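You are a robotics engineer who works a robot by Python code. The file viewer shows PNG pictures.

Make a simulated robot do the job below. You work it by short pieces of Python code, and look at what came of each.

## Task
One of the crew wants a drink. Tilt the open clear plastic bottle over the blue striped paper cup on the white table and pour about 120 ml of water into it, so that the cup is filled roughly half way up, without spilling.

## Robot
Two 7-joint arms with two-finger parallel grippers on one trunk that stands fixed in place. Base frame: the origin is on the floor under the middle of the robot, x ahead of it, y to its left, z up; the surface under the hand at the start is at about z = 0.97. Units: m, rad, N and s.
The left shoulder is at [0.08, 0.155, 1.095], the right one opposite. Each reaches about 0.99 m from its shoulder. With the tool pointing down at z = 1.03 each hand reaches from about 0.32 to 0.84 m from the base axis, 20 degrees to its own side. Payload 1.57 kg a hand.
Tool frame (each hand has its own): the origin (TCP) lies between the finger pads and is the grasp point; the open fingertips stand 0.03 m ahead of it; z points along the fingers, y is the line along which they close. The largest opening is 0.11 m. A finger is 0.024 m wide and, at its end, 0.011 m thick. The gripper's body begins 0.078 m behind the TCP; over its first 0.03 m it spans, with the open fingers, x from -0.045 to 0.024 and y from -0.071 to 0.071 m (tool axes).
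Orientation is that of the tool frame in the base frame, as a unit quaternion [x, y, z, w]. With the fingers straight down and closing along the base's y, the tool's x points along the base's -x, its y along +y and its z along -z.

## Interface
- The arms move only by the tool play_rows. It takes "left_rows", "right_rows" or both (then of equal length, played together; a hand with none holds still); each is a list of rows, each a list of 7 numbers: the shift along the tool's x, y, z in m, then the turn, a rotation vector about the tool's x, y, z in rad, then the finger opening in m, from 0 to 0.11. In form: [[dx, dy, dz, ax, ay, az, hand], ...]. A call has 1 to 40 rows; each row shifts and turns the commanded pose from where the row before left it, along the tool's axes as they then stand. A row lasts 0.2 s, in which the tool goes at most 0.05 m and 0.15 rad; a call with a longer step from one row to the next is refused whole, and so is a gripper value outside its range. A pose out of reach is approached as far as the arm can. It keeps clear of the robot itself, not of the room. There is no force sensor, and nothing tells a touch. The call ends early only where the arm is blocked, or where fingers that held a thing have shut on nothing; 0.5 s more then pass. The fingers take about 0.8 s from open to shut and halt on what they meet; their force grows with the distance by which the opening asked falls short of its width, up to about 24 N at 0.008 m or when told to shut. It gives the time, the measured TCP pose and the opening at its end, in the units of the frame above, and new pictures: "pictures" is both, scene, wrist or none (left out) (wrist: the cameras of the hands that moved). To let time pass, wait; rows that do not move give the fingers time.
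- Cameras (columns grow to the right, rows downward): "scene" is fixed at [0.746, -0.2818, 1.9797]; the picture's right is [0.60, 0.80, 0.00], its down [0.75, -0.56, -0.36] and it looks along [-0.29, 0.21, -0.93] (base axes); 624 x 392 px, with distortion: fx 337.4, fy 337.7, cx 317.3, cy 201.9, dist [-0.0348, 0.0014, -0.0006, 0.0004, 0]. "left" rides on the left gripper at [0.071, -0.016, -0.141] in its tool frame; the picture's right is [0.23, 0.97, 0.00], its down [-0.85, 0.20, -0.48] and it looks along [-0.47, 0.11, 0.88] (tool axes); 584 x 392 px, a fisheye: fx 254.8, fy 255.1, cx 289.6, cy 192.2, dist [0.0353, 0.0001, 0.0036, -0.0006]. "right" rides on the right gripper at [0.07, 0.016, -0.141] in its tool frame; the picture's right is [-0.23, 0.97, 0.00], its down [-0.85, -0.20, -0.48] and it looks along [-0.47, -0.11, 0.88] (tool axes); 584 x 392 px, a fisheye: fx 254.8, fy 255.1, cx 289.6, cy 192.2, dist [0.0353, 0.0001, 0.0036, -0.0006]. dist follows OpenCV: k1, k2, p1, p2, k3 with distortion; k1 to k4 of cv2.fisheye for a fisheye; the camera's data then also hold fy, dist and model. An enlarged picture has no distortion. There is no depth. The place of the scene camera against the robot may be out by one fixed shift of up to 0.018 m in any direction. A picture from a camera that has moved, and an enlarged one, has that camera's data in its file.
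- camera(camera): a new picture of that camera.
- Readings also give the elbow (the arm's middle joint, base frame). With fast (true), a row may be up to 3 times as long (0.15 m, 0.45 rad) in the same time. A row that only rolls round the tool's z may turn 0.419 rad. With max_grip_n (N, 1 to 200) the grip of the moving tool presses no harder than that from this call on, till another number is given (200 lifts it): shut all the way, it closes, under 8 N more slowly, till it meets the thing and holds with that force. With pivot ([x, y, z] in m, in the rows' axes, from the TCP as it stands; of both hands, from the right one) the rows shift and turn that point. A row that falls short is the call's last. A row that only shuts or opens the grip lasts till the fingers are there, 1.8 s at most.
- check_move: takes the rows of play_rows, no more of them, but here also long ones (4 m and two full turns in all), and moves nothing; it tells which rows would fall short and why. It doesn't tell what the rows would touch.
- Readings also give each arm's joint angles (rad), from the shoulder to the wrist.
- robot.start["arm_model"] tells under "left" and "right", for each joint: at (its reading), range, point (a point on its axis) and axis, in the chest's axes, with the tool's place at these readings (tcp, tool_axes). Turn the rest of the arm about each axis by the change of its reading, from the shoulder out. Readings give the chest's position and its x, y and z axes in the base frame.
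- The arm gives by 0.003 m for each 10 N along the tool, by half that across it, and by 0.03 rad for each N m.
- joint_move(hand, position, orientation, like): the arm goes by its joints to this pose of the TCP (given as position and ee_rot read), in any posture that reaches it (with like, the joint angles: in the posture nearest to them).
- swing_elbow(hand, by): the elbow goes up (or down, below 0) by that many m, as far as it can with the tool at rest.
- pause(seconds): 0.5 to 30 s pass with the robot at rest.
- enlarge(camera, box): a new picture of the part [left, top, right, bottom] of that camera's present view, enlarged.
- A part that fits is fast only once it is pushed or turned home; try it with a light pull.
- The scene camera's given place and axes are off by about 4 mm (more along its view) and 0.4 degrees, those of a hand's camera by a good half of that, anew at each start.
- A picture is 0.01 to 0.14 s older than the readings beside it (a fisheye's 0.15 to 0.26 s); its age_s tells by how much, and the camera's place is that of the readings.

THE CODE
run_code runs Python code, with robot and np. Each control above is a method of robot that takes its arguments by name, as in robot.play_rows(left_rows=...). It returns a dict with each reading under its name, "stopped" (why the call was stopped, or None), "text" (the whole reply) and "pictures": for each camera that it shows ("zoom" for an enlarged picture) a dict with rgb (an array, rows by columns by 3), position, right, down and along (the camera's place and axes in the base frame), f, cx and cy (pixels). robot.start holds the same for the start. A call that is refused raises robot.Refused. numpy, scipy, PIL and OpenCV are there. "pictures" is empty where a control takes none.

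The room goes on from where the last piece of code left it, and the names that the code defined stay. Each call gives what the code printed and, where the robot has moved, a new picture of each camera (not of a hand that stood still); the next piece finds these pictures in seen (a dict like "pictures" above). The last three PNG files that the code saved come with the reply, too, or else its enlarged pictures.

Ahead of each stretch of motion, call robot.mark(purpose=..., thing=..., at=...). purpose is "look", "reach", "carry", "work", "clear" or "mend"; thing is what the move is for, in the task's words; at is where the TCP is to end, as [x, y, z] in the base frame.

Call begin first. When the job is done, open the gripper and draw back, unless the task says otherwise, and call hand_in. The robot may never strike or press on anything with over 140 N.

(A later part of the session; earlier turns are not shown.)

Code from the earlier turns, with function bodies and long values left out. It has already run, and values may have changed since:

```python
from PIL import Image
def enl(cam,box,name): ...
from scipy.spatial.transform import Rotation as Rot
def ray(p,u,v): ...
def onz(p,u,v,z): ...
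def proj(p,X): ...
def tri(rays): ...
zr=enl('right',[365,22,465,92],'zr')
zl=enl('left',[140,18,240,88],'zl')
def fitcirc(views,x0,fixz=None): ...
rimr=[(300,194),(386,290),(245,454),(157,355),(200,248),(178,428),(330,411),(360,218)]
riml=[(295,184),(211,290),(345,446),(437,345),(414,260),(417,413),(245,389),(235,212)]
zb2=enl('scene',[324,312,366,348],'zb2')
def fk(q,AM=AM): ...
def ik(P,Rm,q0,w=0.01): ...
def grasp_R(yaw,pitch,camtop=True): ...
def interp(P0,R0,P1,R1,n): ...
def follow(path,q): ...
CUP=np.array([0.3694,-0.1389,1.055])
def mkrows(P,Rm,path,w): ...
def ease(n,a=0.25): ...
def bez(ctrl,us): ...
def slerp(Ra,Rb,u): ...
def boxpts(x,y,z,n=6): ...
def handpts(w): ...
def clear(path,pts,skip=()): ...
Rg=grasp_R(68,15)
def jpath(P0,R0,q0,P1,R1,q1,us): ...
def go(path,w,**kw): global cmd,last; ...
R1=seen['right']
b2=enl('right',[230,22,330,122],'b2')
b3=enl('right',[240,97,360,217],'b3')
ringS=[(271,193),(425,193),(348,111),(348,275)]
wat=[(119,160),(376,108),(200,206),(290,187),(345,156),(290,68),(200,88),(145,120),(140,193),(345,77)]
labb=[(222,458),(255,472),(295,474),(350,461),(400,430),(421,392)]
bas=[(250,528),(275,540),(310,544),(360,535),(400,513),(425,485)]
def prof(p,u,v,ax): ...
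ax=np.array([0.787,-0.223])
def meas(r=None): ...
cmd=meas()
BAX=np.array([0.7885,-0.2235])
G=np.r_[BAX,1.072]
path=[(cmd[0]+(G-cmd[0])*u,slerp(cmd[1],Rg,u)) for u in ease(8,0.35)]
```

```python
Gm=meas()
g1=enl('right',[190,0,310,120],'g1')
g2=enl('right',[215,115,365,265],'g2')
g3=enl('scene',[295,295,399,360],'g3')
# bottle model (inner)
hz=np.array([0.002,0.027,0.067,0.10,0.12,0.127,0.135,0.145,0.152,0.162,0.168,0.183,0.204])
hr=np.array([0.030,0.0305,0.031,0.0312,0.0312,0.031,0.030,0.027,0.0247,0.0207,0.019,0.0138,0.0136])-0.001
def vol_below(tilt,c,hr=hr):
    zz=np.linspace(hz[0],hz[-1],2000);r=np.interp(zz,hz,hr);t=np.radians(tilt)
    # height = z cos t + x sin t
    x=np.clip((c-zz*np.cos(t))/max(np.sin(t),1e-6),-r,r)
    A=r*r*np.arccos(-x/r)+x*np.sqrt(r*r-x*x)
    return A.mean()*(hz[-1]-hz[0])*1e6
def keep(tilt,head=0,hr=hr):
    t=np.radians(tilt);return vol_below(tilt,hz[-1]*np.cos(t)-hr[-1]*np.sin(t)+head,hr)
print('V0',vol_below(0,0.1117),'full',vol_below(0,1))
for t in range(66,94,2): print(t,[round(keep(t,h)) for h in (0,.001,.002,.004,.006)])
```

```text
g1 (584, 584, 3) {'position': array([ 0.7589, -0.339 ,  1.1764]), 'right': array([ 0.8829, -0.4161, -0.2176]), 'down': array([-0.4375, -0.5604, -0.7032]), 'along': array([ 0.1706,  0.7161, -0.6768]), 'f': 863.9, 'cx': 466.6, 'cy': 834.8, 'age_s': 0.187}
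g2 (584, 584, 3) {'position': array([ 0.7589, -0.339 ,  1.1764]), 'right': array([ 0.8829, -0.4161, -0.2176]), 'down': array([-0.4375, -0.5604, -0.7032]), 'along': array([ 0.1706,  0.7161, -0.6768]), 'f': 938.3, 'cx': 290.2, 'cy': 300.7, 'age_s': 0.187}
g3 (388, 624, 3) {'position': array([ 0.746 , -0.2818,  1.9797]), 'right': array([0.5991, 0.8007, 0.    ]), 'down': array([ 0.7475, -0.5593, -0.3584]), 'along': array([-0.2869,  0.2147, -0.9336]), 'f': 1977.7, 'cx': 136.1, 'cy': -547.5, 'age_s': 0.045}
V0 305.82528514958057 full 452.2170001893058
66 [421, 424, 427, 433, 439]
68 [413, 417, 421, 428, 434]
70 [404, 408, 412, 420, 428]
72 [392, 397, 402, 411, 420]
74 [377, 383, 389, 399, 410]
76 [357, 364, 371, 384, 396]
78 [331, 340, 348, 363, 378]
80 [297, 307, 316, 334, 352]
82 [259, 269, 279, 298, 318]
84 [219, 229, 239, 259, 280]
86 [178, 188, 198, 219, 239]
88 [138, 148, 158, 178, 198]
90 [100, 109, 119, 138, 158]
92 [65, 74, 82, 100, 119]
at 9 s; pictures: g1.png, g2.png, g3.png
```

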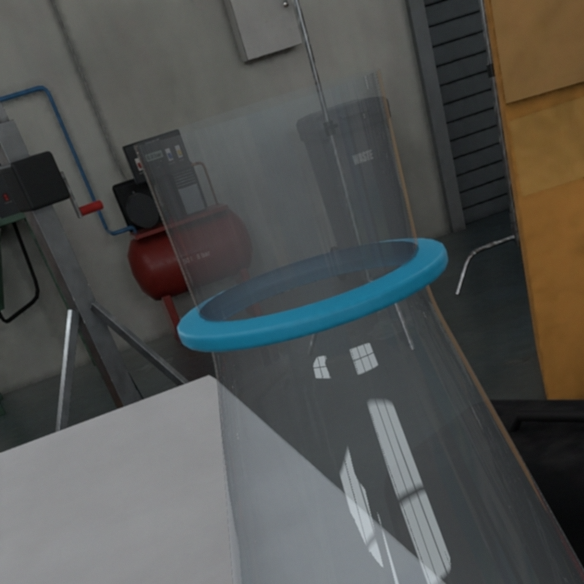

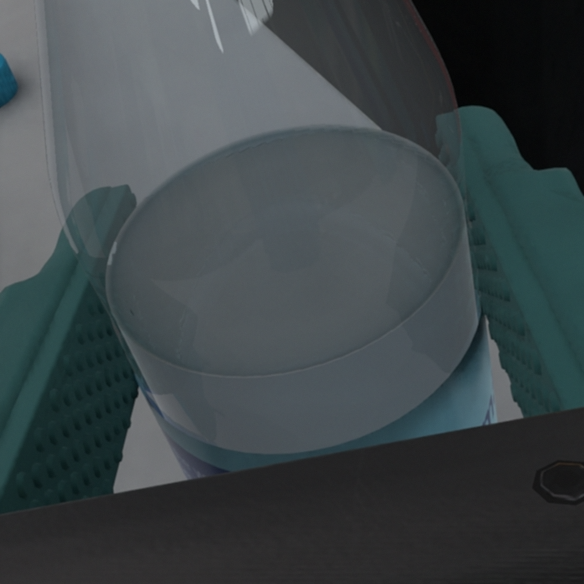

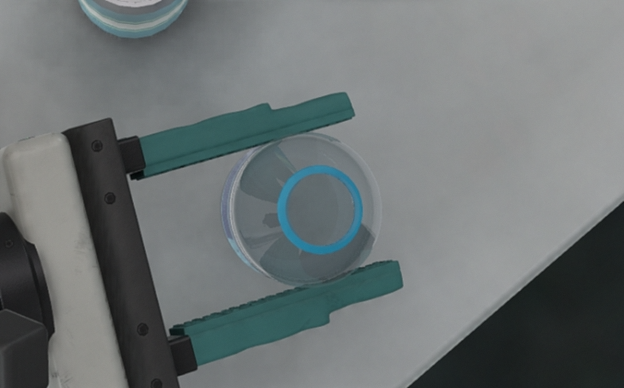

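```python
ringc,_=tri([ray(g1,313,295),ray(g3,320.5,209.5)]);print('ring',ringc,_)
ax=ringc[:2]
for n,p,pts in [('top',g1,[(132,144),(383,68)]),('ring',g1,[(178,333),(448,257)]),('neck',g1,[(190,291),(412,222),(214,360),(432,290)]),('sh',g1,[(224,460),(495,400),(238,580),(572,540)]),('body',g2,[(38,20),(425,20),(44,140),(452,85),(58,210),(462,150),(86,280),(472,240),(150,402),(485,320)])]:
    print(n,[prof(p,u,v,ax) for u,v in pts])
wat2=[(106,275),(466,215),(240,376),(340,357),(420,305),(150,355),(330,125),(230,145),(150,195),(420,148)]
for z in [1.078,1.08,1.082,1.084]: print('water',z,fitcirc([(g2,wat2)],[.786,-.225,z,.03],z),fitcirc([(b3,wat)],[.786,-.225,z,.03],z))
print(fitcirc([(g2,wat2),(b3,wat)],[.786,-.225,1.08,.03]))
# finger tips in the scene picture against the readings
for sg in (1,-1): print(proj(g3,Gm[0]+Gm[1]@np.array([0.008,sg*0.0292,0.03])))
```

```text
ring [ 0.7881 -0.2239  1.1563] [np.float64(0.00023621155034872813), np.float64(0.00023621155034875315)]
top [(-0.0136, 1.1737), (0.0133, 1.1736)]
ring [(-0.0165, 1.157), (0.016, 1.1564)]
neck [(-0.0135, 1.1604), (0.0129, 1.1605), (-0.0137, 1.1533), (0.0134, 1.1536)]
sh [(-0.0171, 1.1427), (0.0183, 1.1402), (-0.0215, 1.128), (0.0253, 1.1202)]
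body [(-0.0218, 1.1286), (0.0272, 1.1144), (-0.0275, 1.1138), (0.0297, 1.1043), (-0.03, 1.1033), (0.03, 1.0932), (-0.0309, 1.0904), (0.0299, 1.0755), (-0.0306, 1.0612), (0.0306, 1.057)]
water 1.078 (array([ 0.7891, -0.2193,  1.1096,  0.0309]), np.float64(0.00023915496728455356)) (array([ 0.7912, -0.2167,  1.078 ,  0.0306]), np.float64(0.00023437559840619503))
water 1.08 (array([ 0.7885, -0.2217,  2.4349,  0.0302]), np.float64(0.00023429409398514415)) (array([ 0.7899, -0.2204,  1.0799,  0.0302]), np.float64(0.0002307781218414594))
water 1.082 (array([ 0.7879, -0.2241, -0.2745,  0.0296]), np.float64(0.00022943322044215417)) (array([ 0.7886, -0.2241,  1.082 ,  0.0297]), np.float64(0.00022718064527003682))
water 1.084 (array([ 0.7873, -0.2266,  1.0847,  0.029 ]), np.float64(0.000224572347112464)) (array([ 0.7873, -0.2278,  1.084 ,  0.0292]), np.float64(0.00022358317011785382))
(array([ 0.788 , -0.2248,  1.0825,  0.0295]), np.float64(0.0003202052301932002))
[[392.5488 260.7677]]
[[352.0378 120.7167]]
at 9 s; pictures: none, as the robot has not moved
```

```python
# bottle frame in the tool: axis a_t, origin at TCP height
a_t=Gm[1].T@np.array([0,0,1.]);o_t=Gm[1].T@(np.r_[ax,Gm[0][2]]-Gm[0]);HM=1.1737-Gm[0][2]
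e1=np.cross(a_t,[0,1,0]);e1/=np.linalg.norm(e1);e2=np.cross(a_t,e1)
zz=np.linspace(0,0.204,52);rr=np.interp(zz,hz,hr)+0.001;rr[np.abs(zz-0.187)<0.004]=0.0168
bpts=np.array([o_t+a_t*(z-0.204+HM)+r*(np.cos(t)*e1+np.sin(t)*e2) for z,r in zip(zz,rr) for t in np.linspace(0,2*np.pi,24,endpoint=False)])
PY=80
def Rpour(tilt,yaw=PY):
    d=np.array([np.cos(np.radians(yaw)),np.sin(np.radians(yaw)),0])
    return Rot.from_rotvec(-d*np.radians(tilt)).as_matrix()@Rot.from_rotvec([0,0,np.radians(yaw-68)]).as_matrix()@Gm[1]
pdir=np.array([-np.sin(np.radians(PY)),np.cos(np.radians(PY)),0])
lip_t=o_t+a_t*HM+Rpour(0).T@pdir*0.0135
def pourpose(tilt,h,back=0.013):
    Rm=Rpour(tilt);lip=CUP-back*pdir+[0,0,h]
    return lip-Rm@lip_t,Rm
def state(r=None):
    P,Rm=meas(r);a=Rm@a_t
    print('tilt',np.degrees(np.arccos(a[2])),'lip-cup',P+Rm@lip_t-CUP)
Pe,Re=pourpose(66,0.042)
n=36;us=ease(n,0.22)
ps=bez([cmd[0],cmd[0]+[0,0,0.17],cmd[0]+[-0.01,0,0.22],[0.56,-0.18,1.27],Pe+[0.0,0,0.07],Pe],us)
sm=lambda x:(lambda y:y*y*(3-2*y))(np.clip(x,0,1))
tt=np.arange(1,n+1)/n
path=[(p,Rpour(66*sm((t-0.42)/0.58),68+(PY-68)*sm((t-0.25)/0.6))) for p,t in zip(ps,tt)]
rows=mkrows(*cmd,path,0)
print(ps[::3],Pe)
print(np.linalg.norm(np.array(rows)[:,:3],axis=1).max(),np.linalg.norm(np.array(rows)[:,3:6],axis=1).max())
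print('hand',clear(path,handpts(.06),['bottle']),'\nbottle',clear(path[4:],bpts,['bottle']))
pp=[pourpose(t,h) for t,h in [(72,.035),(78,.028),(82,.025),(88,.022)]]
for x in pp: print(clear([x],handpts(.06),['bottle']),clear([x],bpts,['bottle']))
print(robot.check_move(right_rows=mkrows(*cmd,path+pp,0))['text'])
```

```text
[[ 0.7885 -0.2235  1.0738]
 [ 0.7883 -0.2235  1.0985]
 [ 0.7859 -0.2231  1.1444]
 [ 0.7737 -0.221   1.1951]
 [ 0.7393 -0.2145  1.233 ]
 [ 0.6893 -0.2046  1.2434]
 [ 0.6387 -0.1941  1.2349]
 [ 0.5912 -0.184   1.215 ]
 [ 0.5484 -0.1746  1.1863]
 [ 0.5121 -0.1664  1.1493]
 [ 0.4873 -0.1605  1.1068]
 [ 0.4795 -0.1585  1.0749]] [ 0.4792 -0.1585  1.0681]
0.017512517453184457 0.08334812827909846
hand {'can1': 0.031, 'can2': 0.106, 'tape': 0.022, 'cup': 0.036, 'table': 0.009} 
bottle {'can1': 0.021, 'can2': 0.062, 'tape': 0.174, 'cup': 0.016, 'table': 0.014}
{'can1': 0.125, 'can2': 0.108, 'tape': 0.233, 'cup': 0.043, 'table': 0.012} {'can1': 0.044, 'can2': 0.063, 'tape': 0.272, 'cup': 0.016, 'table': 0.026}
{'can1': 0.125, 'can2': 0.111, 'tape': 0.234, 'cup': 0.042, 'table': 0.016} {'can1': 0.042, 'can2': 0.061, 'tape': 0.271, 'cup': 0.014, 'table': 0.039}
{'can1': 0.127, 'can2': 0.114, 'tape': 0.234, 'cup': 0.041, 'table': 0.021} {'can1': 0.043, 'can2': 0.061, 'tape': 0.271, 'cup': 0.014, 'table': 0.05}
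{'can1': 0.13, 'can2': 0.117, 'tape': 0.233, 'cup': 0.04, 'table': 0.03} {'can1': 0.045, 'can2': 0.061, 'tape': 0.274, 'cup': 0.015, 'table': 0.068}
every row is in reach
at 9 s; pictures: scene
```

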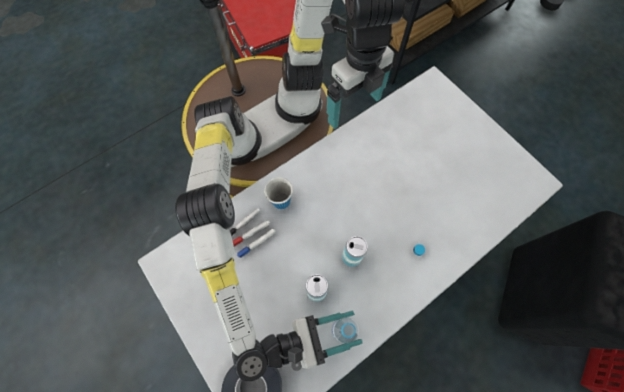

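```python
Pe,Re=pourpose(64,0.058)
n=32;us=ease(n,0.22);tt=np.arange(1,n+1)/n
ps=bez([cmd[0],cmd[0]+[0,0,0.18],cmd[0]+[-0.01,0,0.235],[0.56,-0.18,1.29],Pe+[0.0,0,0.07],Pe],us)
path=[(p,Rpour(64*sm((t-0.42)/0.58),68+(PY-68)*sm((t-0.25)/0.6))) for p,t in zip(ps,tt)]
print('hand',clear(path,handpts(.06),['bottle']),'\nbottle',clear(path[4:],bpts,['bottle']))
t=robot.check_move(right_rows=mkrows(*cmd,path,0))['text'];print(t)
if 'every row' in t:
    robot.mark(purpose='carry',thing='open clear plastic bottle',at=[float(v) for v in Pe])
    go(path,0.0);state()
    c1=enl('scene',[240,165,344,230],'c1')
    c2=enl('left',[140,18,240,118],'c2')
    c3=enl('right',[100,0,330,230],'c3')
```

```text
hand {'can1': 0.031, 'can2': 0.108, 'tape': 0.022, 'cup': 0.034, 'table': 0.022} 
bottle {'can1': 0.033, 'can2': 0.063, 'tape': 0.174, 'cup': 0.026, 'table': 0.024}
every row is in reach
t 15.9 stopped None P [ 0.4795 -0.1598  1.081 ] err [ 0.0013 -0.0015  0.0003] [-0.4195  0.1185  0.0319] w 0.0583 q [0.66, 0.389, 0.033, 2.299, 1.262, 1.408, -0.749]
tilt 63.95679224706259 lip-cup [ 0.0142 -0.0036  0.0584]
c1 (388, 624, 3) {'position': array([ 0.746 , -0.2818,  1.9797]), 'right': array([0.5991, 0.8007, 0.    ]), 'down': array([ 0.7475, -0.5593, -0.3584]), 'along': array([-0.2869,  0.2147, -0.9336]), 'f': 2012.2, 'cx': 463.4, 'cy': 220.4, 'age_s': 0.049}
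c2 (584, 584, 3) {'position': array([0.3612, 0.0446, 1.5176]), 'right': array([-0.226 ,  0.9741,  0.0006]), 'down': array([0.8558, 0.1983, 0.4777]), 'along': array([ 0.4653,  0.1085, -0.8785]), 'f': 962.4, 'cx': 765.3, 'cy': 874.6, 'age_s': 0.176}
c3 (584, 584, 3) {'position': array([ 0.3734, -0.2592,  1.1435]), 'right': array([ 0.6057, -0.1595,  0.7795]), 'down': array([ 0.4188, -0.7691, -0.4828]), 'along': array([ 0.6765,  0.619 , -0.399 ]), 'f': 437.9, 'cx': 499.0, 'cy': 505.1, 'age_s': 0.191}
at 16 s; pictures: scene, right, c1.png, c2.png, c3.png
```

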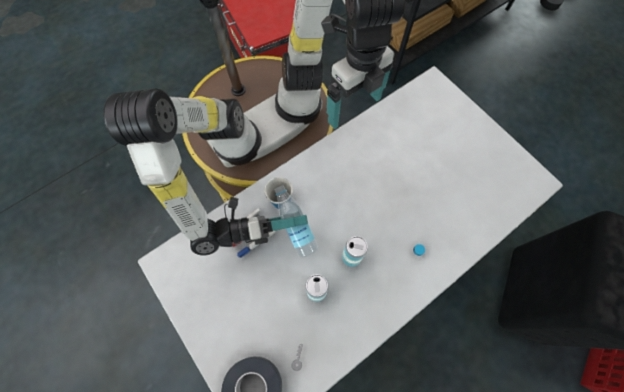

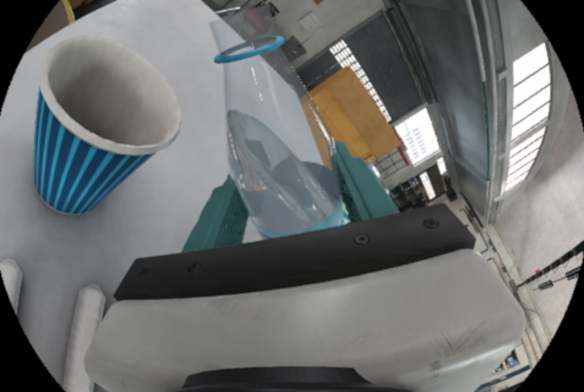

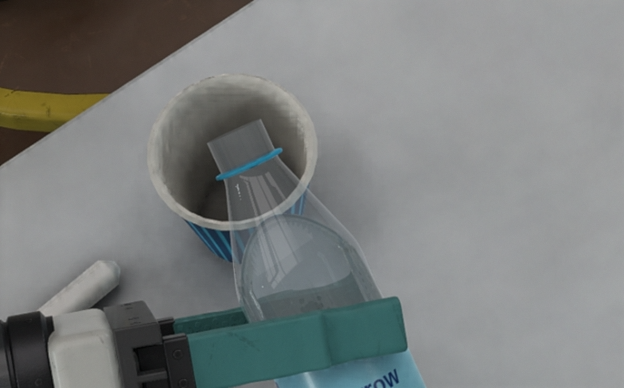

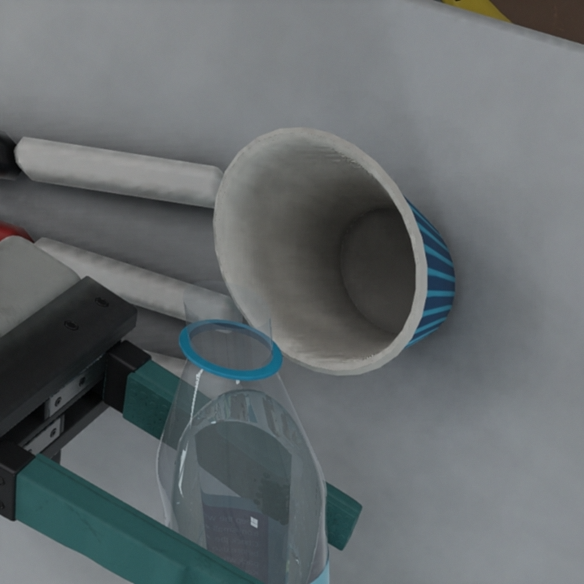

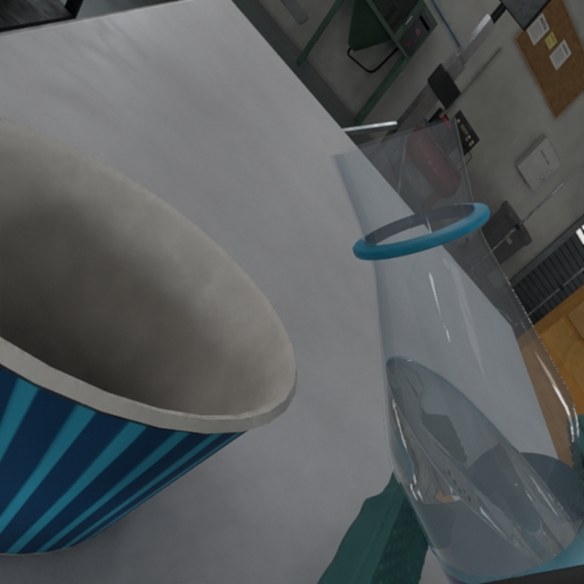

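```python
P,Rm=meas()
print('ring pred',P+Rm@(o_t+a_t*(1.1565-Gm[0][2])),'seen',tri([ray(c2,231,350),ray(c3,421,231)]),tri([ray(c2,231,350),ray(c3,421,231),ray(c1,249,164)]))
rim3=[(0,120),(130,180),(250,277),(296,375),(245,428),(120,415),(20,372)]
print(fitcirc([(zr,rimr),(zl,riml),(c3,rim3)],[.37,-.14,1.06,.04]))
fl_l=[(346,325),(352,293),(370,273),(395,268),(352,362),(370,385),(395,398)]
fl_r=[(228,325),(222,298),(208,280),(224,355),(208,383),(190,399)]
fl_c=[(322,186),(295,194),(276,215),(350,196),(362,208)]
print('floor',fitcirc([(zl,fl_l),(zr,fl_r)],[.37,-.14,.97,.025]))
for z in [.97,.975,.98]:
    print(z,[[round(float(np.linalg.norm(onz(p,u,v,z)[:2]-CUP[:2])),4) for u,v in pts] for p,pts in [(zl,fl_l),(zr,fl_r)]])
print('rim inner',[round(float(np.linalg.norm(onz(p,u,v,1.056)[:2]-CUP[:2])),4) for p,u,v in [(zl,424,340),(zl,345,432),(zl,295,196),(zr,169,355),(zr,245,440),(zr,300,208)]])
def cupvol(z,zf=0.974,r0=0.0265,r1=0.0385,zt=1.057):
    r=r0+(r1-r0)*(z-zf)/(zt-zf);return np.pi*(z-zf)/3*(r0*r0+r0*r+r*r)*1e6,r
for z in [1.0,1.01,1.015,1.02,1.025,1.057]: print(z,cupvol(z))
c4=enl('right',[25,25,215,225],'c4')
```

```text
ring pred [ 0.4046 -0.1462  1.118 ] seen (array([ 0.4046, -0.1442,  1.1195]), [np.float64(7.860623340397348e-06), np.float64(7.860623340271943e-06)]) (array([ 0.4031, -0.1457,  1.1202]), [np.float64(0.0022721268685370103), np.float64(0.0011530542338221844), np.float64(0.0030079058128286043)])
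(array([ 0.3695, -0.1386,  1.0584,  0.042 ]), np.float64(0.001178904979351681))
floor (array([ 0.3689, -0.1382,  0.9686,  0.0263]), np.float64(0.0005006792269280815))
0.97 [[0.0243, 0.0253, 0.0261, 0.0265, 0.0258, 0.0256, 0.0248], [0.0258, 0.0264, 0.0274, 0.0262, 0.0262, 0.0262]]
0.975 [[0.0224, 0.0236, 0.0251, 0.0261, 0.0242, 0.0245, 0.0244], [0.0234, 0.0245, 0.0261, 0.0239, 0.0244, 0.025]]
0.98 [[0.0205, 0.022, 0.0241, 0.0259, 0.0226, 0.0234, 0.0242], [0.0211, 0.0226, 0.0249, 0.0215, 0.0227, 0.024]]
rim inner [0.0376, 0.037, 0.0387, 0.0377, 0.0371, 0.0376]
1.0 (65.88214777769554, 0.030259036144578318)
1.01 (96.04313482490444, 0.03170481927710844)
1.015 (112.19545913575845, 0.03242771084337349)
1.02 (129.0842267586007, 0.03315060240963856)
1.025 (146.72585478379548, 0.033873493975903606)
1.057 (278.54852723237553, 0.0385)
c4 (584, 584, 3) {'position': array([ 0.3734, -0.2592,  1.1435]), 'right': array([ 0.6057, -0.1595,  0.7795]), 'down': array([ 0.4188, -0.7691, -0.4828]), 'along': array([ 0.6765,  0.619 , -0.399 ]), 'f': 249.7, 'cx': 535.3, 'cy': 535.3, 'age_s': 0.191}
at 16 s; pictures: c4.png
```

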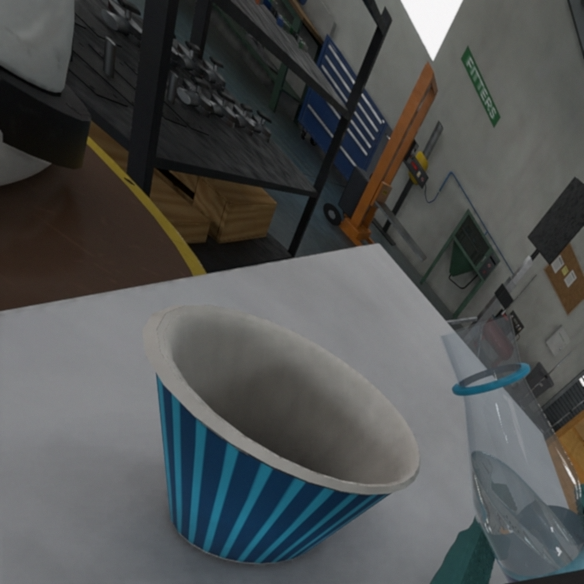

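```python
hh=lambda t:float(np.interp(t,[64,72,78,82,86],[0.058,0.043,0.033,0.028,0.025]))
ts=[65,67,69.5,72,74.3,76.3,77.8,79,79.9,80.6,81.3,81.9,82.5,83,83.3,83.5,83.5,83.5,83.5,83.5]
path=[pourpose(t,hh(t)) for t in ts]
robot.mark(purpose='work',thing='pour water from the bottle into the blue striped paper cup',at=[float(v) for v in path[-1][0]])
go(path,0.0);state()
d1=enl('scene',[240,165,344,230],'d1')
d2=enl('left',[150,15,230,95],'d2')
d3=enl('right',[130,0,310,180],'d3')
```

```text
t 19.9 stopped None P [ 0.4838 -0.1587  1.0836] err [ 0.0005  0.0005 -0.0003] [0.1673 0.1474 0.2008] w 0.0583 q [0.696, 0.44, 0.068, 2.299, 1.307, 1.463, -1.127]
tilt 83.32603910649543 lip-cup [ 0.0132 -0.0021  0.0269]
d1 (388, 624, 3) {'position': array([ 0.746 , -0.2818,  1.9797]), 'right': array([0.5991, 0.8007, 0.    ]), 'down': array([ 0.7475, -0.5593, -0.3584]), 'along': array([-0.2869,  0.2147, -0.9336]), 'f': 2012.2, 'cx': 463.4, 'cy': 220.4, 'age_s': 0.034}
d2 (584, 584, 3) {'position': array([0.3612, 0.0446, 1.5176]), 'right': array([-0.226 ,  0.9741,  0.0007]), 'down': array([0.8558, 0.1983, 0.4777]), 'along': array([ 0.4652,  0.1085, -0.8786]), 'f': 1148.8, 'cx': 849.0, 'cy': 1049.7, 'age_s': 0.158}
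d3 (584, 584, 3) {'position': array([ 0.3648, -0.2588,  1.1131]), 'right': array([ 0.316 , -0.1122,  0.9421]), 'down': array([ 0.5523, -0.7857, -0.2788]), 'along': array([ 0.7714,  0.6085, -0.1862]), 'f': 571.4, 'cx': 518.3, 'cy': 611.1, 'age_s': 0.195}
at 21 s; pictures: scene, right, d1.png, d2.png, d3.png
```

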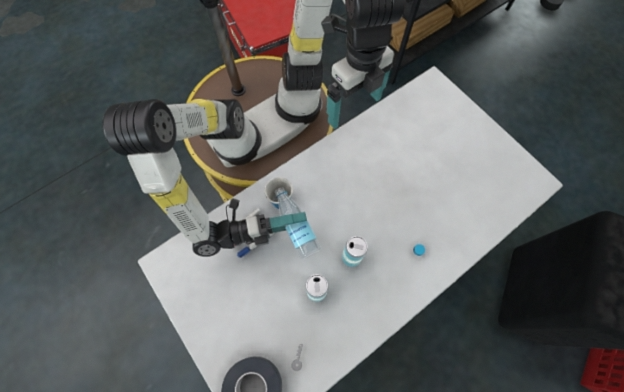

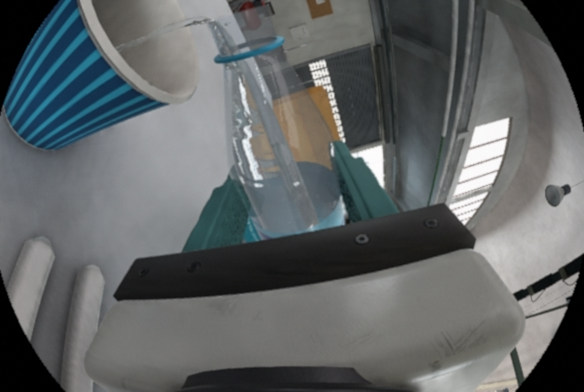

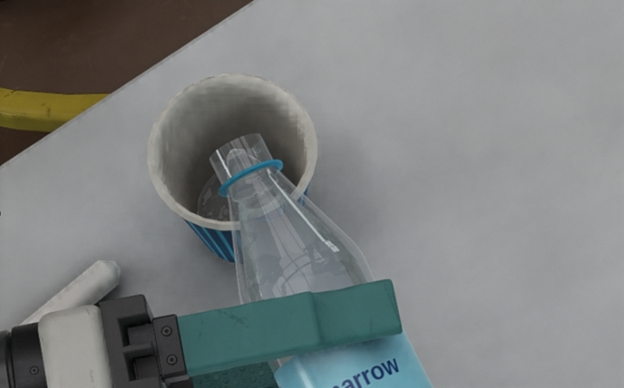

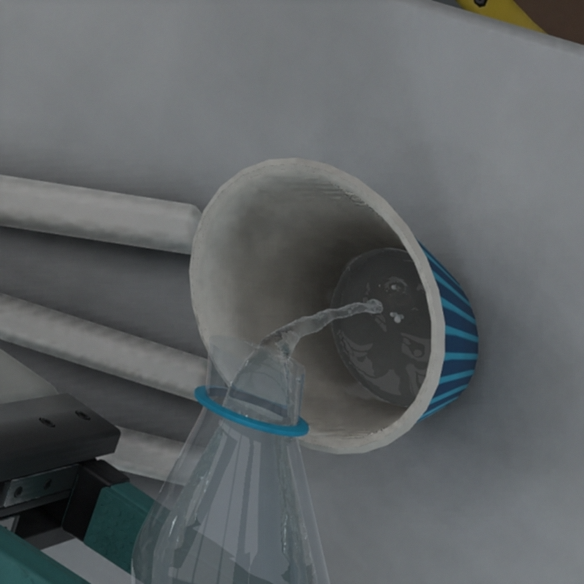

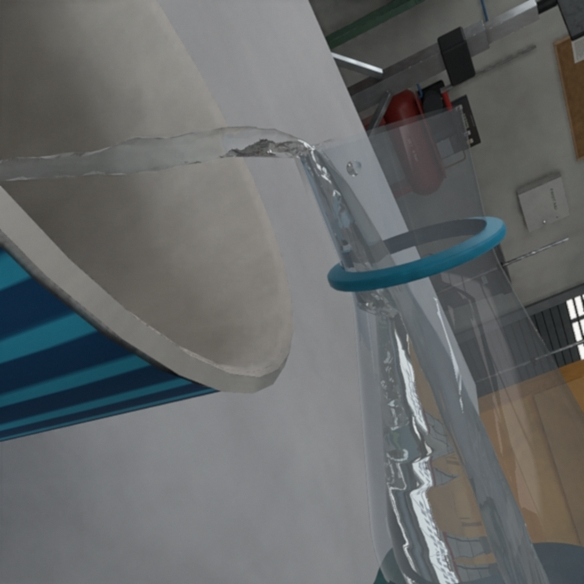

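```python
ts=[83.8,84.1,84.4,84.7,85,85.1,85.2,85.2]
path=[pourpose(t,hh(t)) for t in ts]
go(path,0.0);state()
r=robot.enlarge(camera='left',box=[150,15,230,95]);e2_=r['pictures']['zoom'];print(r.get('clock'))
Image.fromarray(e2_['rgb']).save('e2.png')
def cupvol(z,zf=0.969,r0=0.026,r1=0.0378,zt=1.056):
    r=r0+(r1-r0)*(z-zf)/(zt-zf);return np.pi*(z-zf)/3*(r0*r0+r0*r+r*r)*1e6,r
def level(p,u,v,c=CUP[:2]):
    zs=np.linspace(0.96,1.056,200);o,d=ray(p,u,v)
    X=o+d*((zs-o[2])/d[2])[:,None]
    e=np.linalg.norm(X[:,:2]-c,axis=1)-cupvol(zs)[1]
    i=np.argmax(e<0);return round(float(zs[i]),4),round(float(cupvol(zs[i])[0]))
print([level(d2,u,v) for u,v in [(331,310),(338,280),(336,350)]])
for z in [0.99,1.0,1.014]: print(z,cupvol(z),proj(e2_,[CUP[0],CUP[1]-cupvol(z)[1],z]))
```

```text
t 24.9 stopped None P [ 0.4843 -0.1598  1.0848] err [ 0.0011 -0.0006 -0.0009] [0.0824 0.0763 0.4003] w 0.0581 q [0.698, 0.443, 0.072, 2.299, 1.309, 1.466, -1.157]
tilt 85.11075221358965 lip-cup [ 0.0138 -0.0036  0.0249]
None
[(0.974, 11), (0.9745, 12), (0.9759, 15)]
0.99 (49.66213125805129, 0.028848275862068964) [[308.4213 307.3014]]
1.0 (77.05568099087866, 0.030204597701149423) [[293.8615 303.9635]]
1.014 (119.75693294549546, 0.03210344827586207) [[272.4443 299.0534]]
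at 25 s; pictures: scene, e2.png
```

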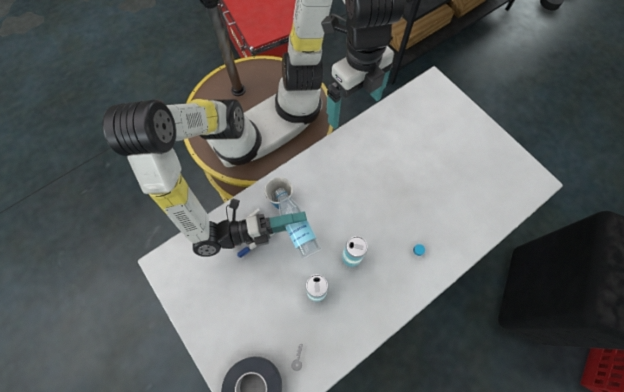

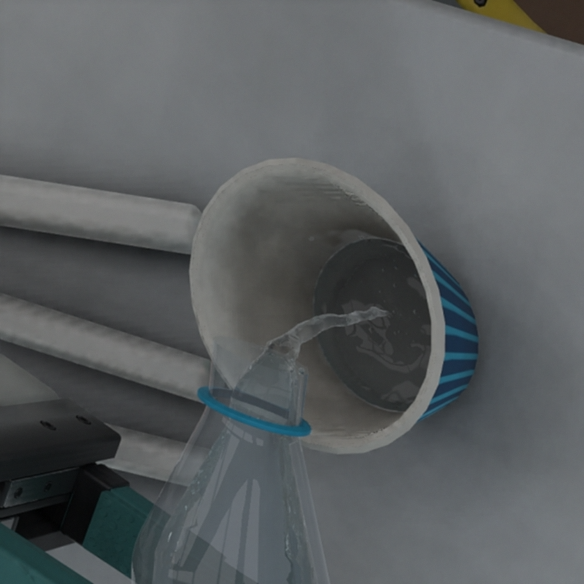

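```python
ts=[85.45,85.7,85.95,86.2,86.4,86.6,86.75,86.9,87.0,87.1,87.15,87.2]
path=[pourpose(t,hh(t)) for t in ts]
go(path,0.0);state()
r=robot.enlarge(camera='left',box=[150,15,230,95]);f2=r['pictures']['zoom'];print(r['text'])
Image.fromarray(f2['rgb']).save('f2.png')
f1=enl('scene',[240,165,344,230],'f1')
print([level(e2_,u,v) for u,v in [(313,305),(322,270),(345,245),(322,350)]])
```

```text
t 31.0 stopped None P [ 0.4841 -0.1604  1.0894] err [ 0.0011 -0.0013  0.0007] [-0.218   0.2784  0.3489] w 0.0581 q [0.702, 0.435, 0.073, 2.3, 1.311, 1.471, -1.182]
tilt 86.9629364984765 lip-cup [ 0.0138 -0.0042  0.0262]
4.51 times; it has an f, cx and cy of its own
f1 (388, 624, 3) {'position': array([ 0.746 , -0.2818,  1.9797]), 'right': array([0.5991, 0.8007, 0.    ]), 'down': array([ 0.7475, -0.5593, -0.3584]), 'along': array([-0.2869,  0.2147, -0.9336]), 'f': 2012.2, 'cx': 463.4, 'cy': 220.4, 'age_s': 0.042}
[(0.987, 42), (0.987, 42), (0.9885, 46), (0.9865, 41)]
at 31 s; pictures: scene, right, f2.png, f1.png
```

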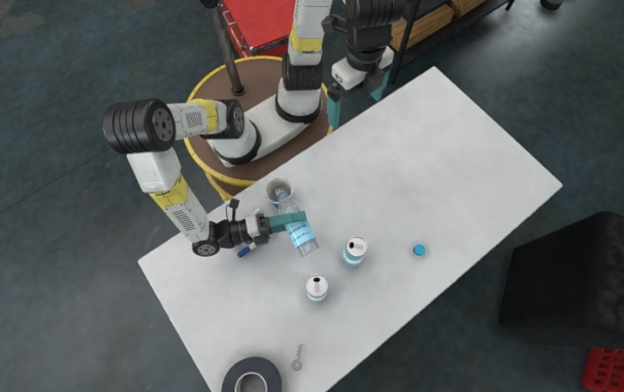

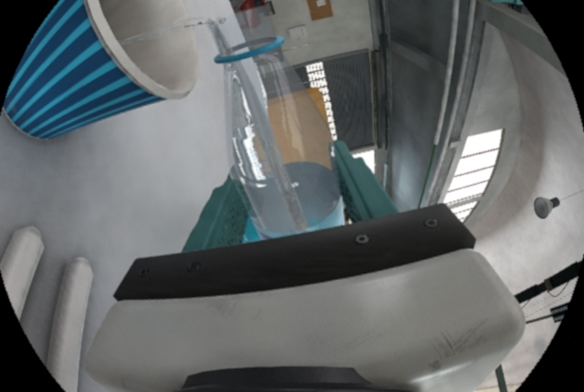

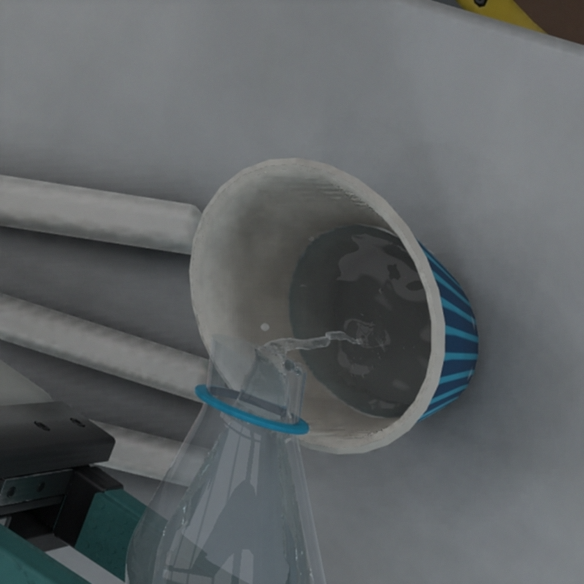

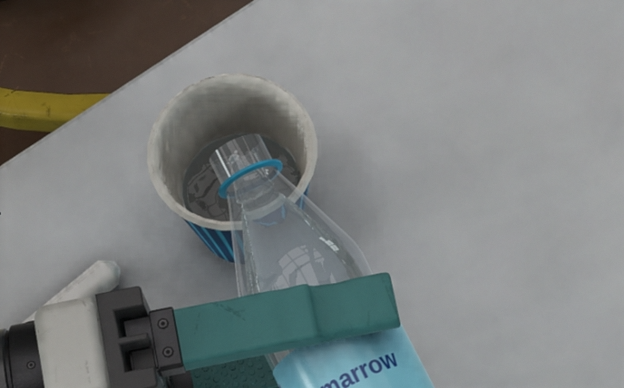

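```python
ts=[87.5,87.8,88.0,88.2,88.3]+[88.3]*12+[87,84.5,81,77,72.5,68,65,64]
path=[pourpose(t,hh(t)) for t in ts]
go(path,0.0);state()
print([level(f2,u,v) for u,v in [(290,305),(300,262),(330,232),(300,352)]])
h2=enl('left',[150,15,230,95],'h2')
h1=enl('scene',[240,165,344,230],'h1')
```

```text
t 39.4 stopped None P [ 0.4794 -0.1599  1.0808] err [ 0.0012 -0.0016  0.0001] [-0.1916  0.0117  0.3821] w 0.0581 q [0.658, 0.396, 0.033, 2.292, 1.258, 1.414, -0.747]
tilt 64.02131481005412 lip-cup [ 0.0139 -0.0044  0.0581]
[(1.0029, 86), (1.0025, 84), (1.0029, 86), (1.0034, 87)]
h2 (584, 584, 3) {'position': array([0.3612, 0.0446, 1.5176]), 'right': array([-0.226 ,  0.9741,  0.0007]), 'down': array([0.8559, 0.1983, 0.4776]), 'along': array([ 0.4652,  0.1085, -0.8786]), 'f': 1148.8, 'cx': 849.0, 'cy': 1049.7, 'age_s': 0.182}
h1 (388, 624, 3) {'position': array([ 0.746 , -0.2818,  1.9797]), 'right': array([0.5991, 0.8007, 0.    ]), 'down': array([ 0.7475, -0.5593, -0.3584]), 'along': array([-0.2869,  0.2147, -0.9336]), 'f': 2012.2, 'cx': 463.4, 'cy': 220.4, 'age_s': 0.022}
at 40 s; pictures: scene, right, h2.png, h1.png
```

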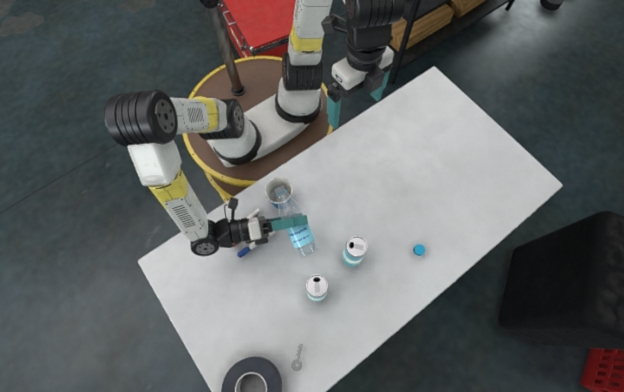

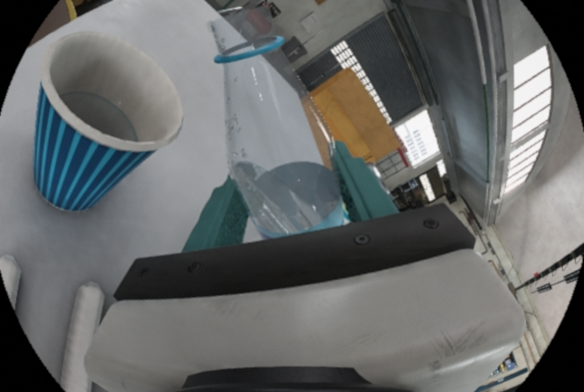

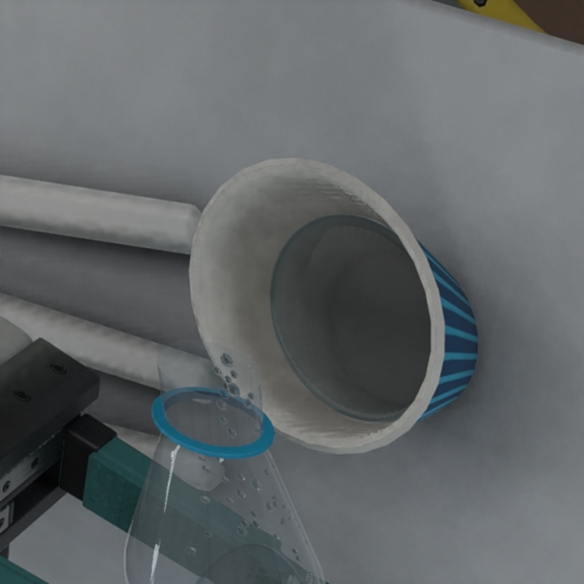

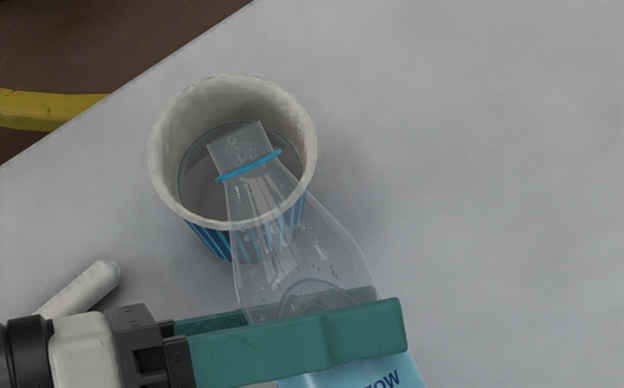

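```python
wl=[(270,300),(280,255),(305,225),(340,214),(280,345),(310,392),(370,420)]
print([level(h2,u,v) for u,v in wl])
print([level(seen['right'],u,v) for u,v in [(85,91),(110,100),(130,120)]])
print(fitcirc([(h2,wl),(seen['right'],[(85,91),(110,100),(130,120),(66,94),(137,137)])],[.37,-.14,1.01,.03]))
Gd=Gm[0]+[0,0,0.006]
n=32;us=ease(n,0.25);tt=np.arange(1,n+1)/n
ps=bez([cmd[0],cmd[0]+[0,0,0.07],[0.56,-0.18,1.29],Gm[0]+[-0.01,0,0.235],Gm[0]+[0,0,0.18],Gd],us)
path=[(p,Rpour(64*sm((1-t-0.42)/0.58),68+(PY-68)*sm((1-t-0.25)/0.6))) for p,t in zip(ps,tt)]
path+=[(Gm[0]+[0,0,dz],Gm[1]) for dz in (0.004,0.002,0.0005,-0.0005)]
print('hand',clear(path,handpts(.06),['bottle']),'\nbottle',clear(path[:-8],bpts,['bottle']))
print(robot.check_move(right_rows=mkrows(*cmd,path,0))['text'])
k1=enl('right',[190,0,310,120],'k1')
```

```text
[(1.016, 126), (1.0155, 125), (1.016, 126), (1.0169, 129), (1.0155, 125), (1.0164, 128), (1.0131, 117)]
[(1.0208, 142), (1.0208, 142), (1.0193, 137)]
(array([ 0.3689, -0.1375,  1.0199,  0.0318]), np.float64(0.0004173799877561947))
hand {'can1': 0.031, 'can2': 0.108, 'tape': 0.02, 'cup': 0.034, 'table': 0.024} 
bottle {'can1': 0.033, 'can2': 0.064, 'tape': 0.173, 'cup': 0.027, 'table': 0.021}
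every row is in reach
k1 (584, 584, 3) {'position': array([ 0.3736, -0.2615,  1.1422]), 'right': array([ 0.6076, -0.1556,  0.7788]), 'down': array([ 0.4232, -0.7664, -0.4833]), 'along': array([ 0.672 ,  0.6233, -0.3999]), 'f': 863.9, 'cx': 466.6, 'cy': 834.8, 'age_s': 0.197}
at 40 s; pictures: scene, k1.png
```

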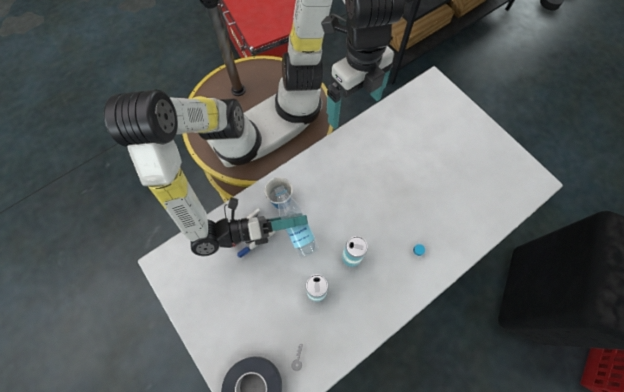

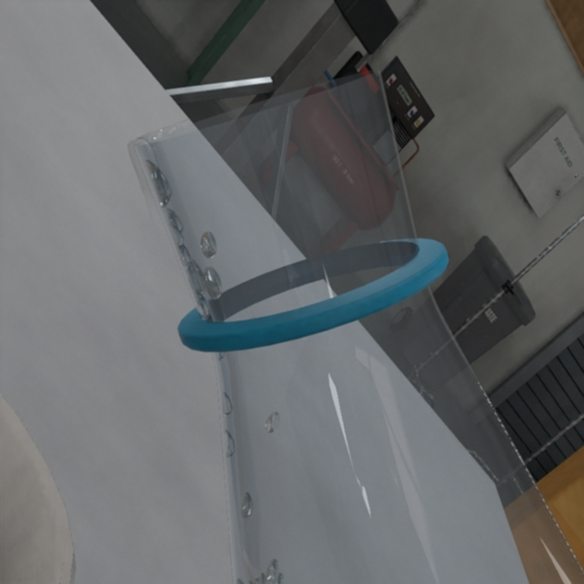

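```python
robot.mark(purpose='carry',thing='open clear plastic bottle',at=[float(v) for v in path[-1][0]])
go(path,0.0);state()
m1=enl('right',[190,0,310,120],'m1')
m3=enl('scene',[295,295,399,360],'m3')
```

```text
t 46.8 stopped None P [ 0.7893 -0.2237  1.0714] err [ 0.0011  0.0004 -0.    ] [0.0056 0.0292 0.2232] w 0.058 q [0.44, 0.962, 0.045, 1.026, 1.157, 1.407, 1.117]
tilt 0.02976389193054634 lip-cup [ 0.4073 -0.0796  0.1182]
m1 (584, 584, 3) {'position': array([ 0.7602, -0.34  ,  1.1751]), 'right': array([ 0.883 , -0.4152, -0.2193]), 'down': array([-0.4379, -0.5597, -0.7035]), 'along': array([ 0.1693,  0.7172, -0.676 ]), 'f': 863.9, 'cx': 466.6, 'cy': 834.8, 'age_s': 0.193}
m3 (388, 624, 3) {'position': array([ 0.746 , -0.2818,  1.9797]), 'right': array([0.5991, 0.8007, 0.    ]), 'down': array([ 0.7475, -0.5593, -0.3584]), 'along': array([-0.2869,  0.2147, -0.9336]), 'f': 1977.7, 'cx': 136.1, 'cy': -547.5, 'age_s': 0.052}
at 47 s; pictures: scene, right, m1.png, m3.png
```

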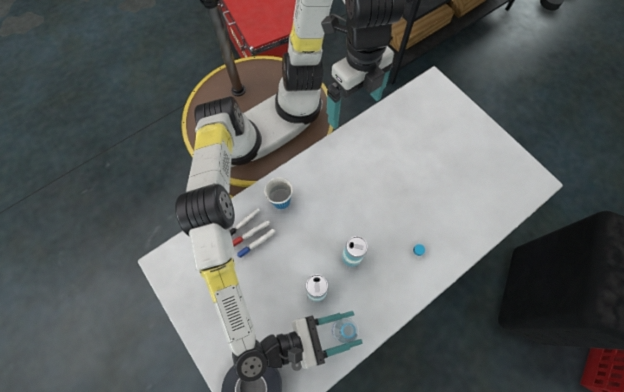

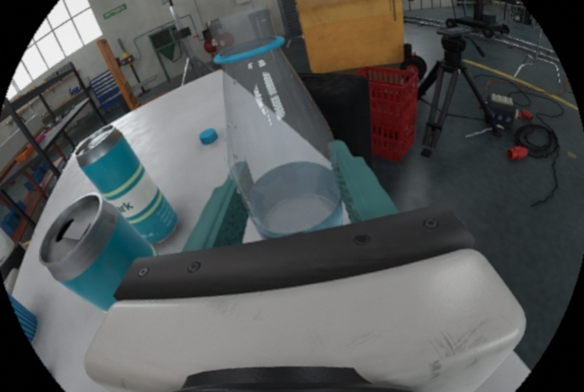

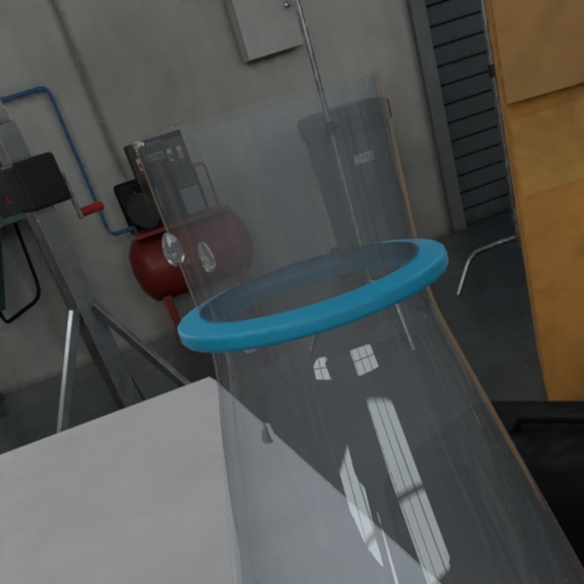

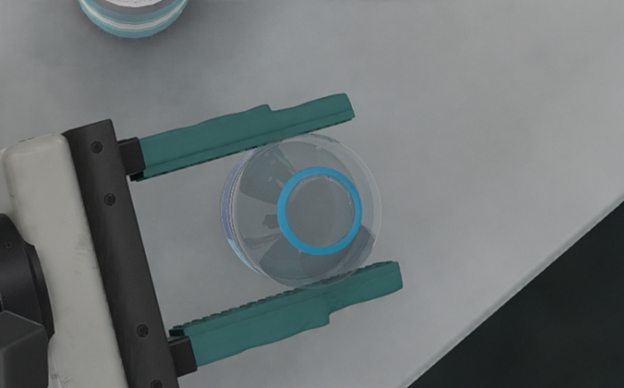

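```python
end=cmd[0]-0.145*cmd[1][:,2]+[0,0,0.01]
path=[(cmd[0]+(end-cmd[0])*u,cmd[1]) for u in ease(8,0.35)]
t=robot.check_move(right_rows=mkrows(*cmd,path,0.1))['text'];print(t,clear(path,handpts(.1)))
if 'every row' in t:
    robot.mark(purpose='clear',thing='open clear plastic bottle',at=[float(v) for v in end])
    go([tuple(cmd)],0.1)
    if last['right_width']>0.09: go(path,0.1)
    n1=enl('right',[195,22,390,217],'n1')
    n2=enl('left',[130,5,260,135],'n2')
    n3=enl('scene',[210,160,450,392],'n3')
```

```text
every row is in reach {'can1': 0.025, 'can2': 0.112, 'tape': 0.018, 'cup': 0.307, 'bottle': 0.015, 'table': 0.035}
t 47.8 stopped None P [ 0.7898 -0.2233  1.0698] err [ 0.0016  0.0008 -0.0016] [-0.0091  0.2132  0.2691] w 0.0996 q [0.44, 0.965, 0.044, 1.023, 1.155, 1.407, 1.122]
t 50.4 stopped None P [ 0.7397 -0.3531  1.118 ] err [ 0.0038  0.001  -0.0007] [0.0997 0.177  0.1548] w 0.0996 q [0.62, 0.962, 0.03, 0.829, 1.103, 1.66, 1.225]
n1 (584, 584, 3) {'position': array([ 0.7104, -0.4702,  1.2228]), 'right': array([ 0.8818, -0.4156, -0.223 ]), 'down': array([-0.4408, -0.558 , -0.7031]), 'along': array([ 0.1677,  0.7183, -0.6753]), 'f': 625.4, 'cx': 282.1, 'cy': 515.3, 'age_s': 0.192}
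n2 (584, 584, 3) {'position': array([0.3612, 0.0442, 1.5177]), 'right': array([-0.226 ,  0.9741,  0.001 ]), 'down': array([0.8558, 0.1981, 0.4778]), 'along': array([ 0.4652,  0.1088, -0.8785]), 'f': 729.7, 'cx': 655.5, 'cy': 750.7, 'age_s': 0.177}
n3 (388, 624, 3) {'position': array([ 0.746 , -0.2818,  1.9797]), 'right': array([0.5991, 0.8007, 0.    ]), 'down': array([ 0.7475, -0.5593, -0.3584]), 'along': array([-0.2869,  0.2147, -0.9336]), 'f': 556.9, 'cx': 290.6, 'cy': 69.2, 'age_s': 0.05}
at 50 s; pictures: scene, right, n1.png, n2.png, n3.png
```

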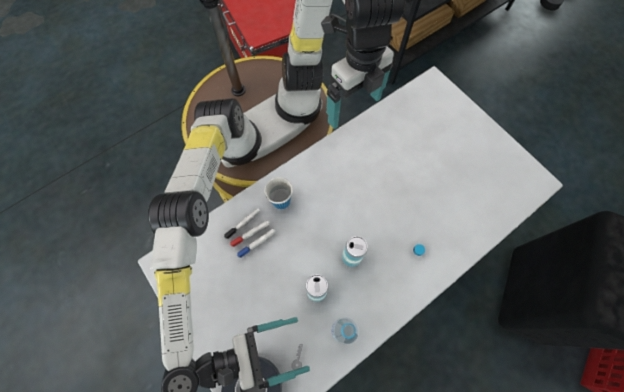

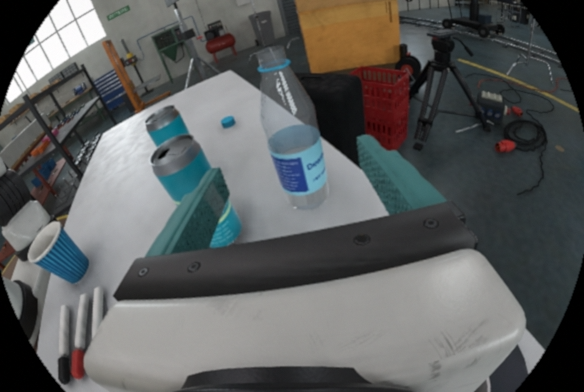

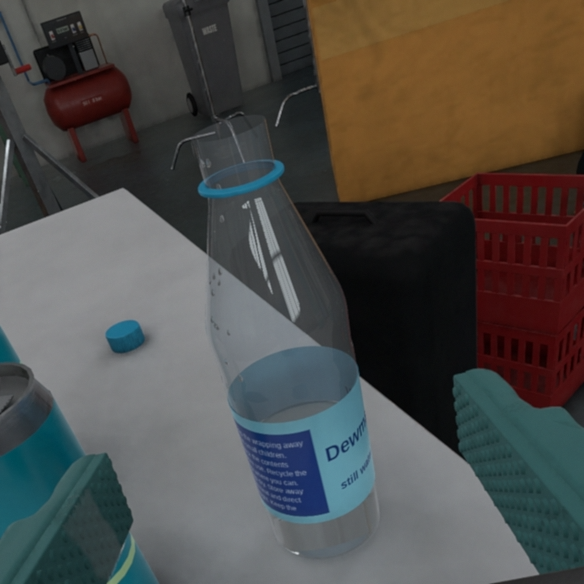

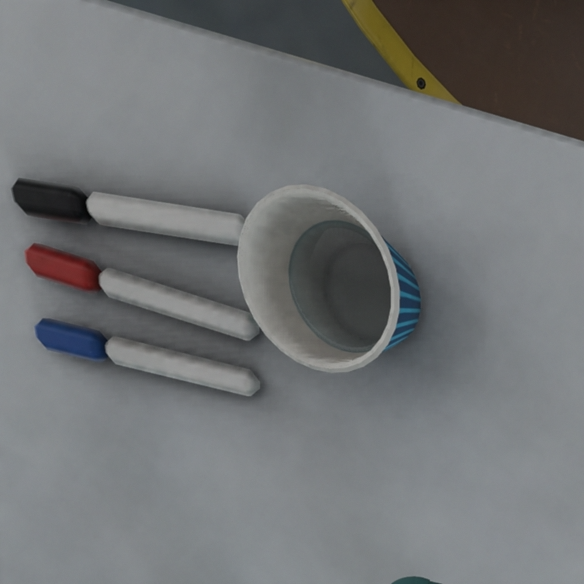

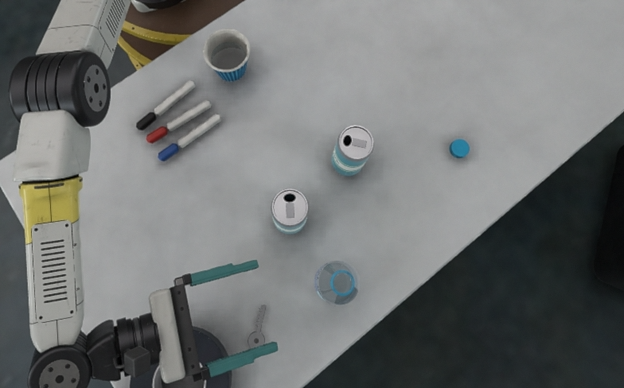

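```python
for u,v in [(310,402),(285,409),(330,402)]:
    o,d=ray(n1,u,v);oc=o[:2]-ax-[0.002,0];A=d[:2]@d[:2];Bq=oc@d[:2];C=oc@oc-0.0295**2
    t=(-Bq+np.sqrt(Bq*Bq-A*C))/A;z=(o+t*d)[2];print(z,np.pi*0.0296**2*(1.082-z)*1e6)
print([level(n2,u,v) for u,v in [(289,275),(297,243),(300,312)]])
```

```text
1.0344704284494388 130.82694323133583
1.0336569427142663 133.06609348291548
1.0349099632394863 129.61710709880177
[(1.015, 123), (1.0145, 121), (1.014, 120)]
at 50 s; pictures: none, as the robot has not moved
```

Request:
hand_in()

```text
Handed in.
```

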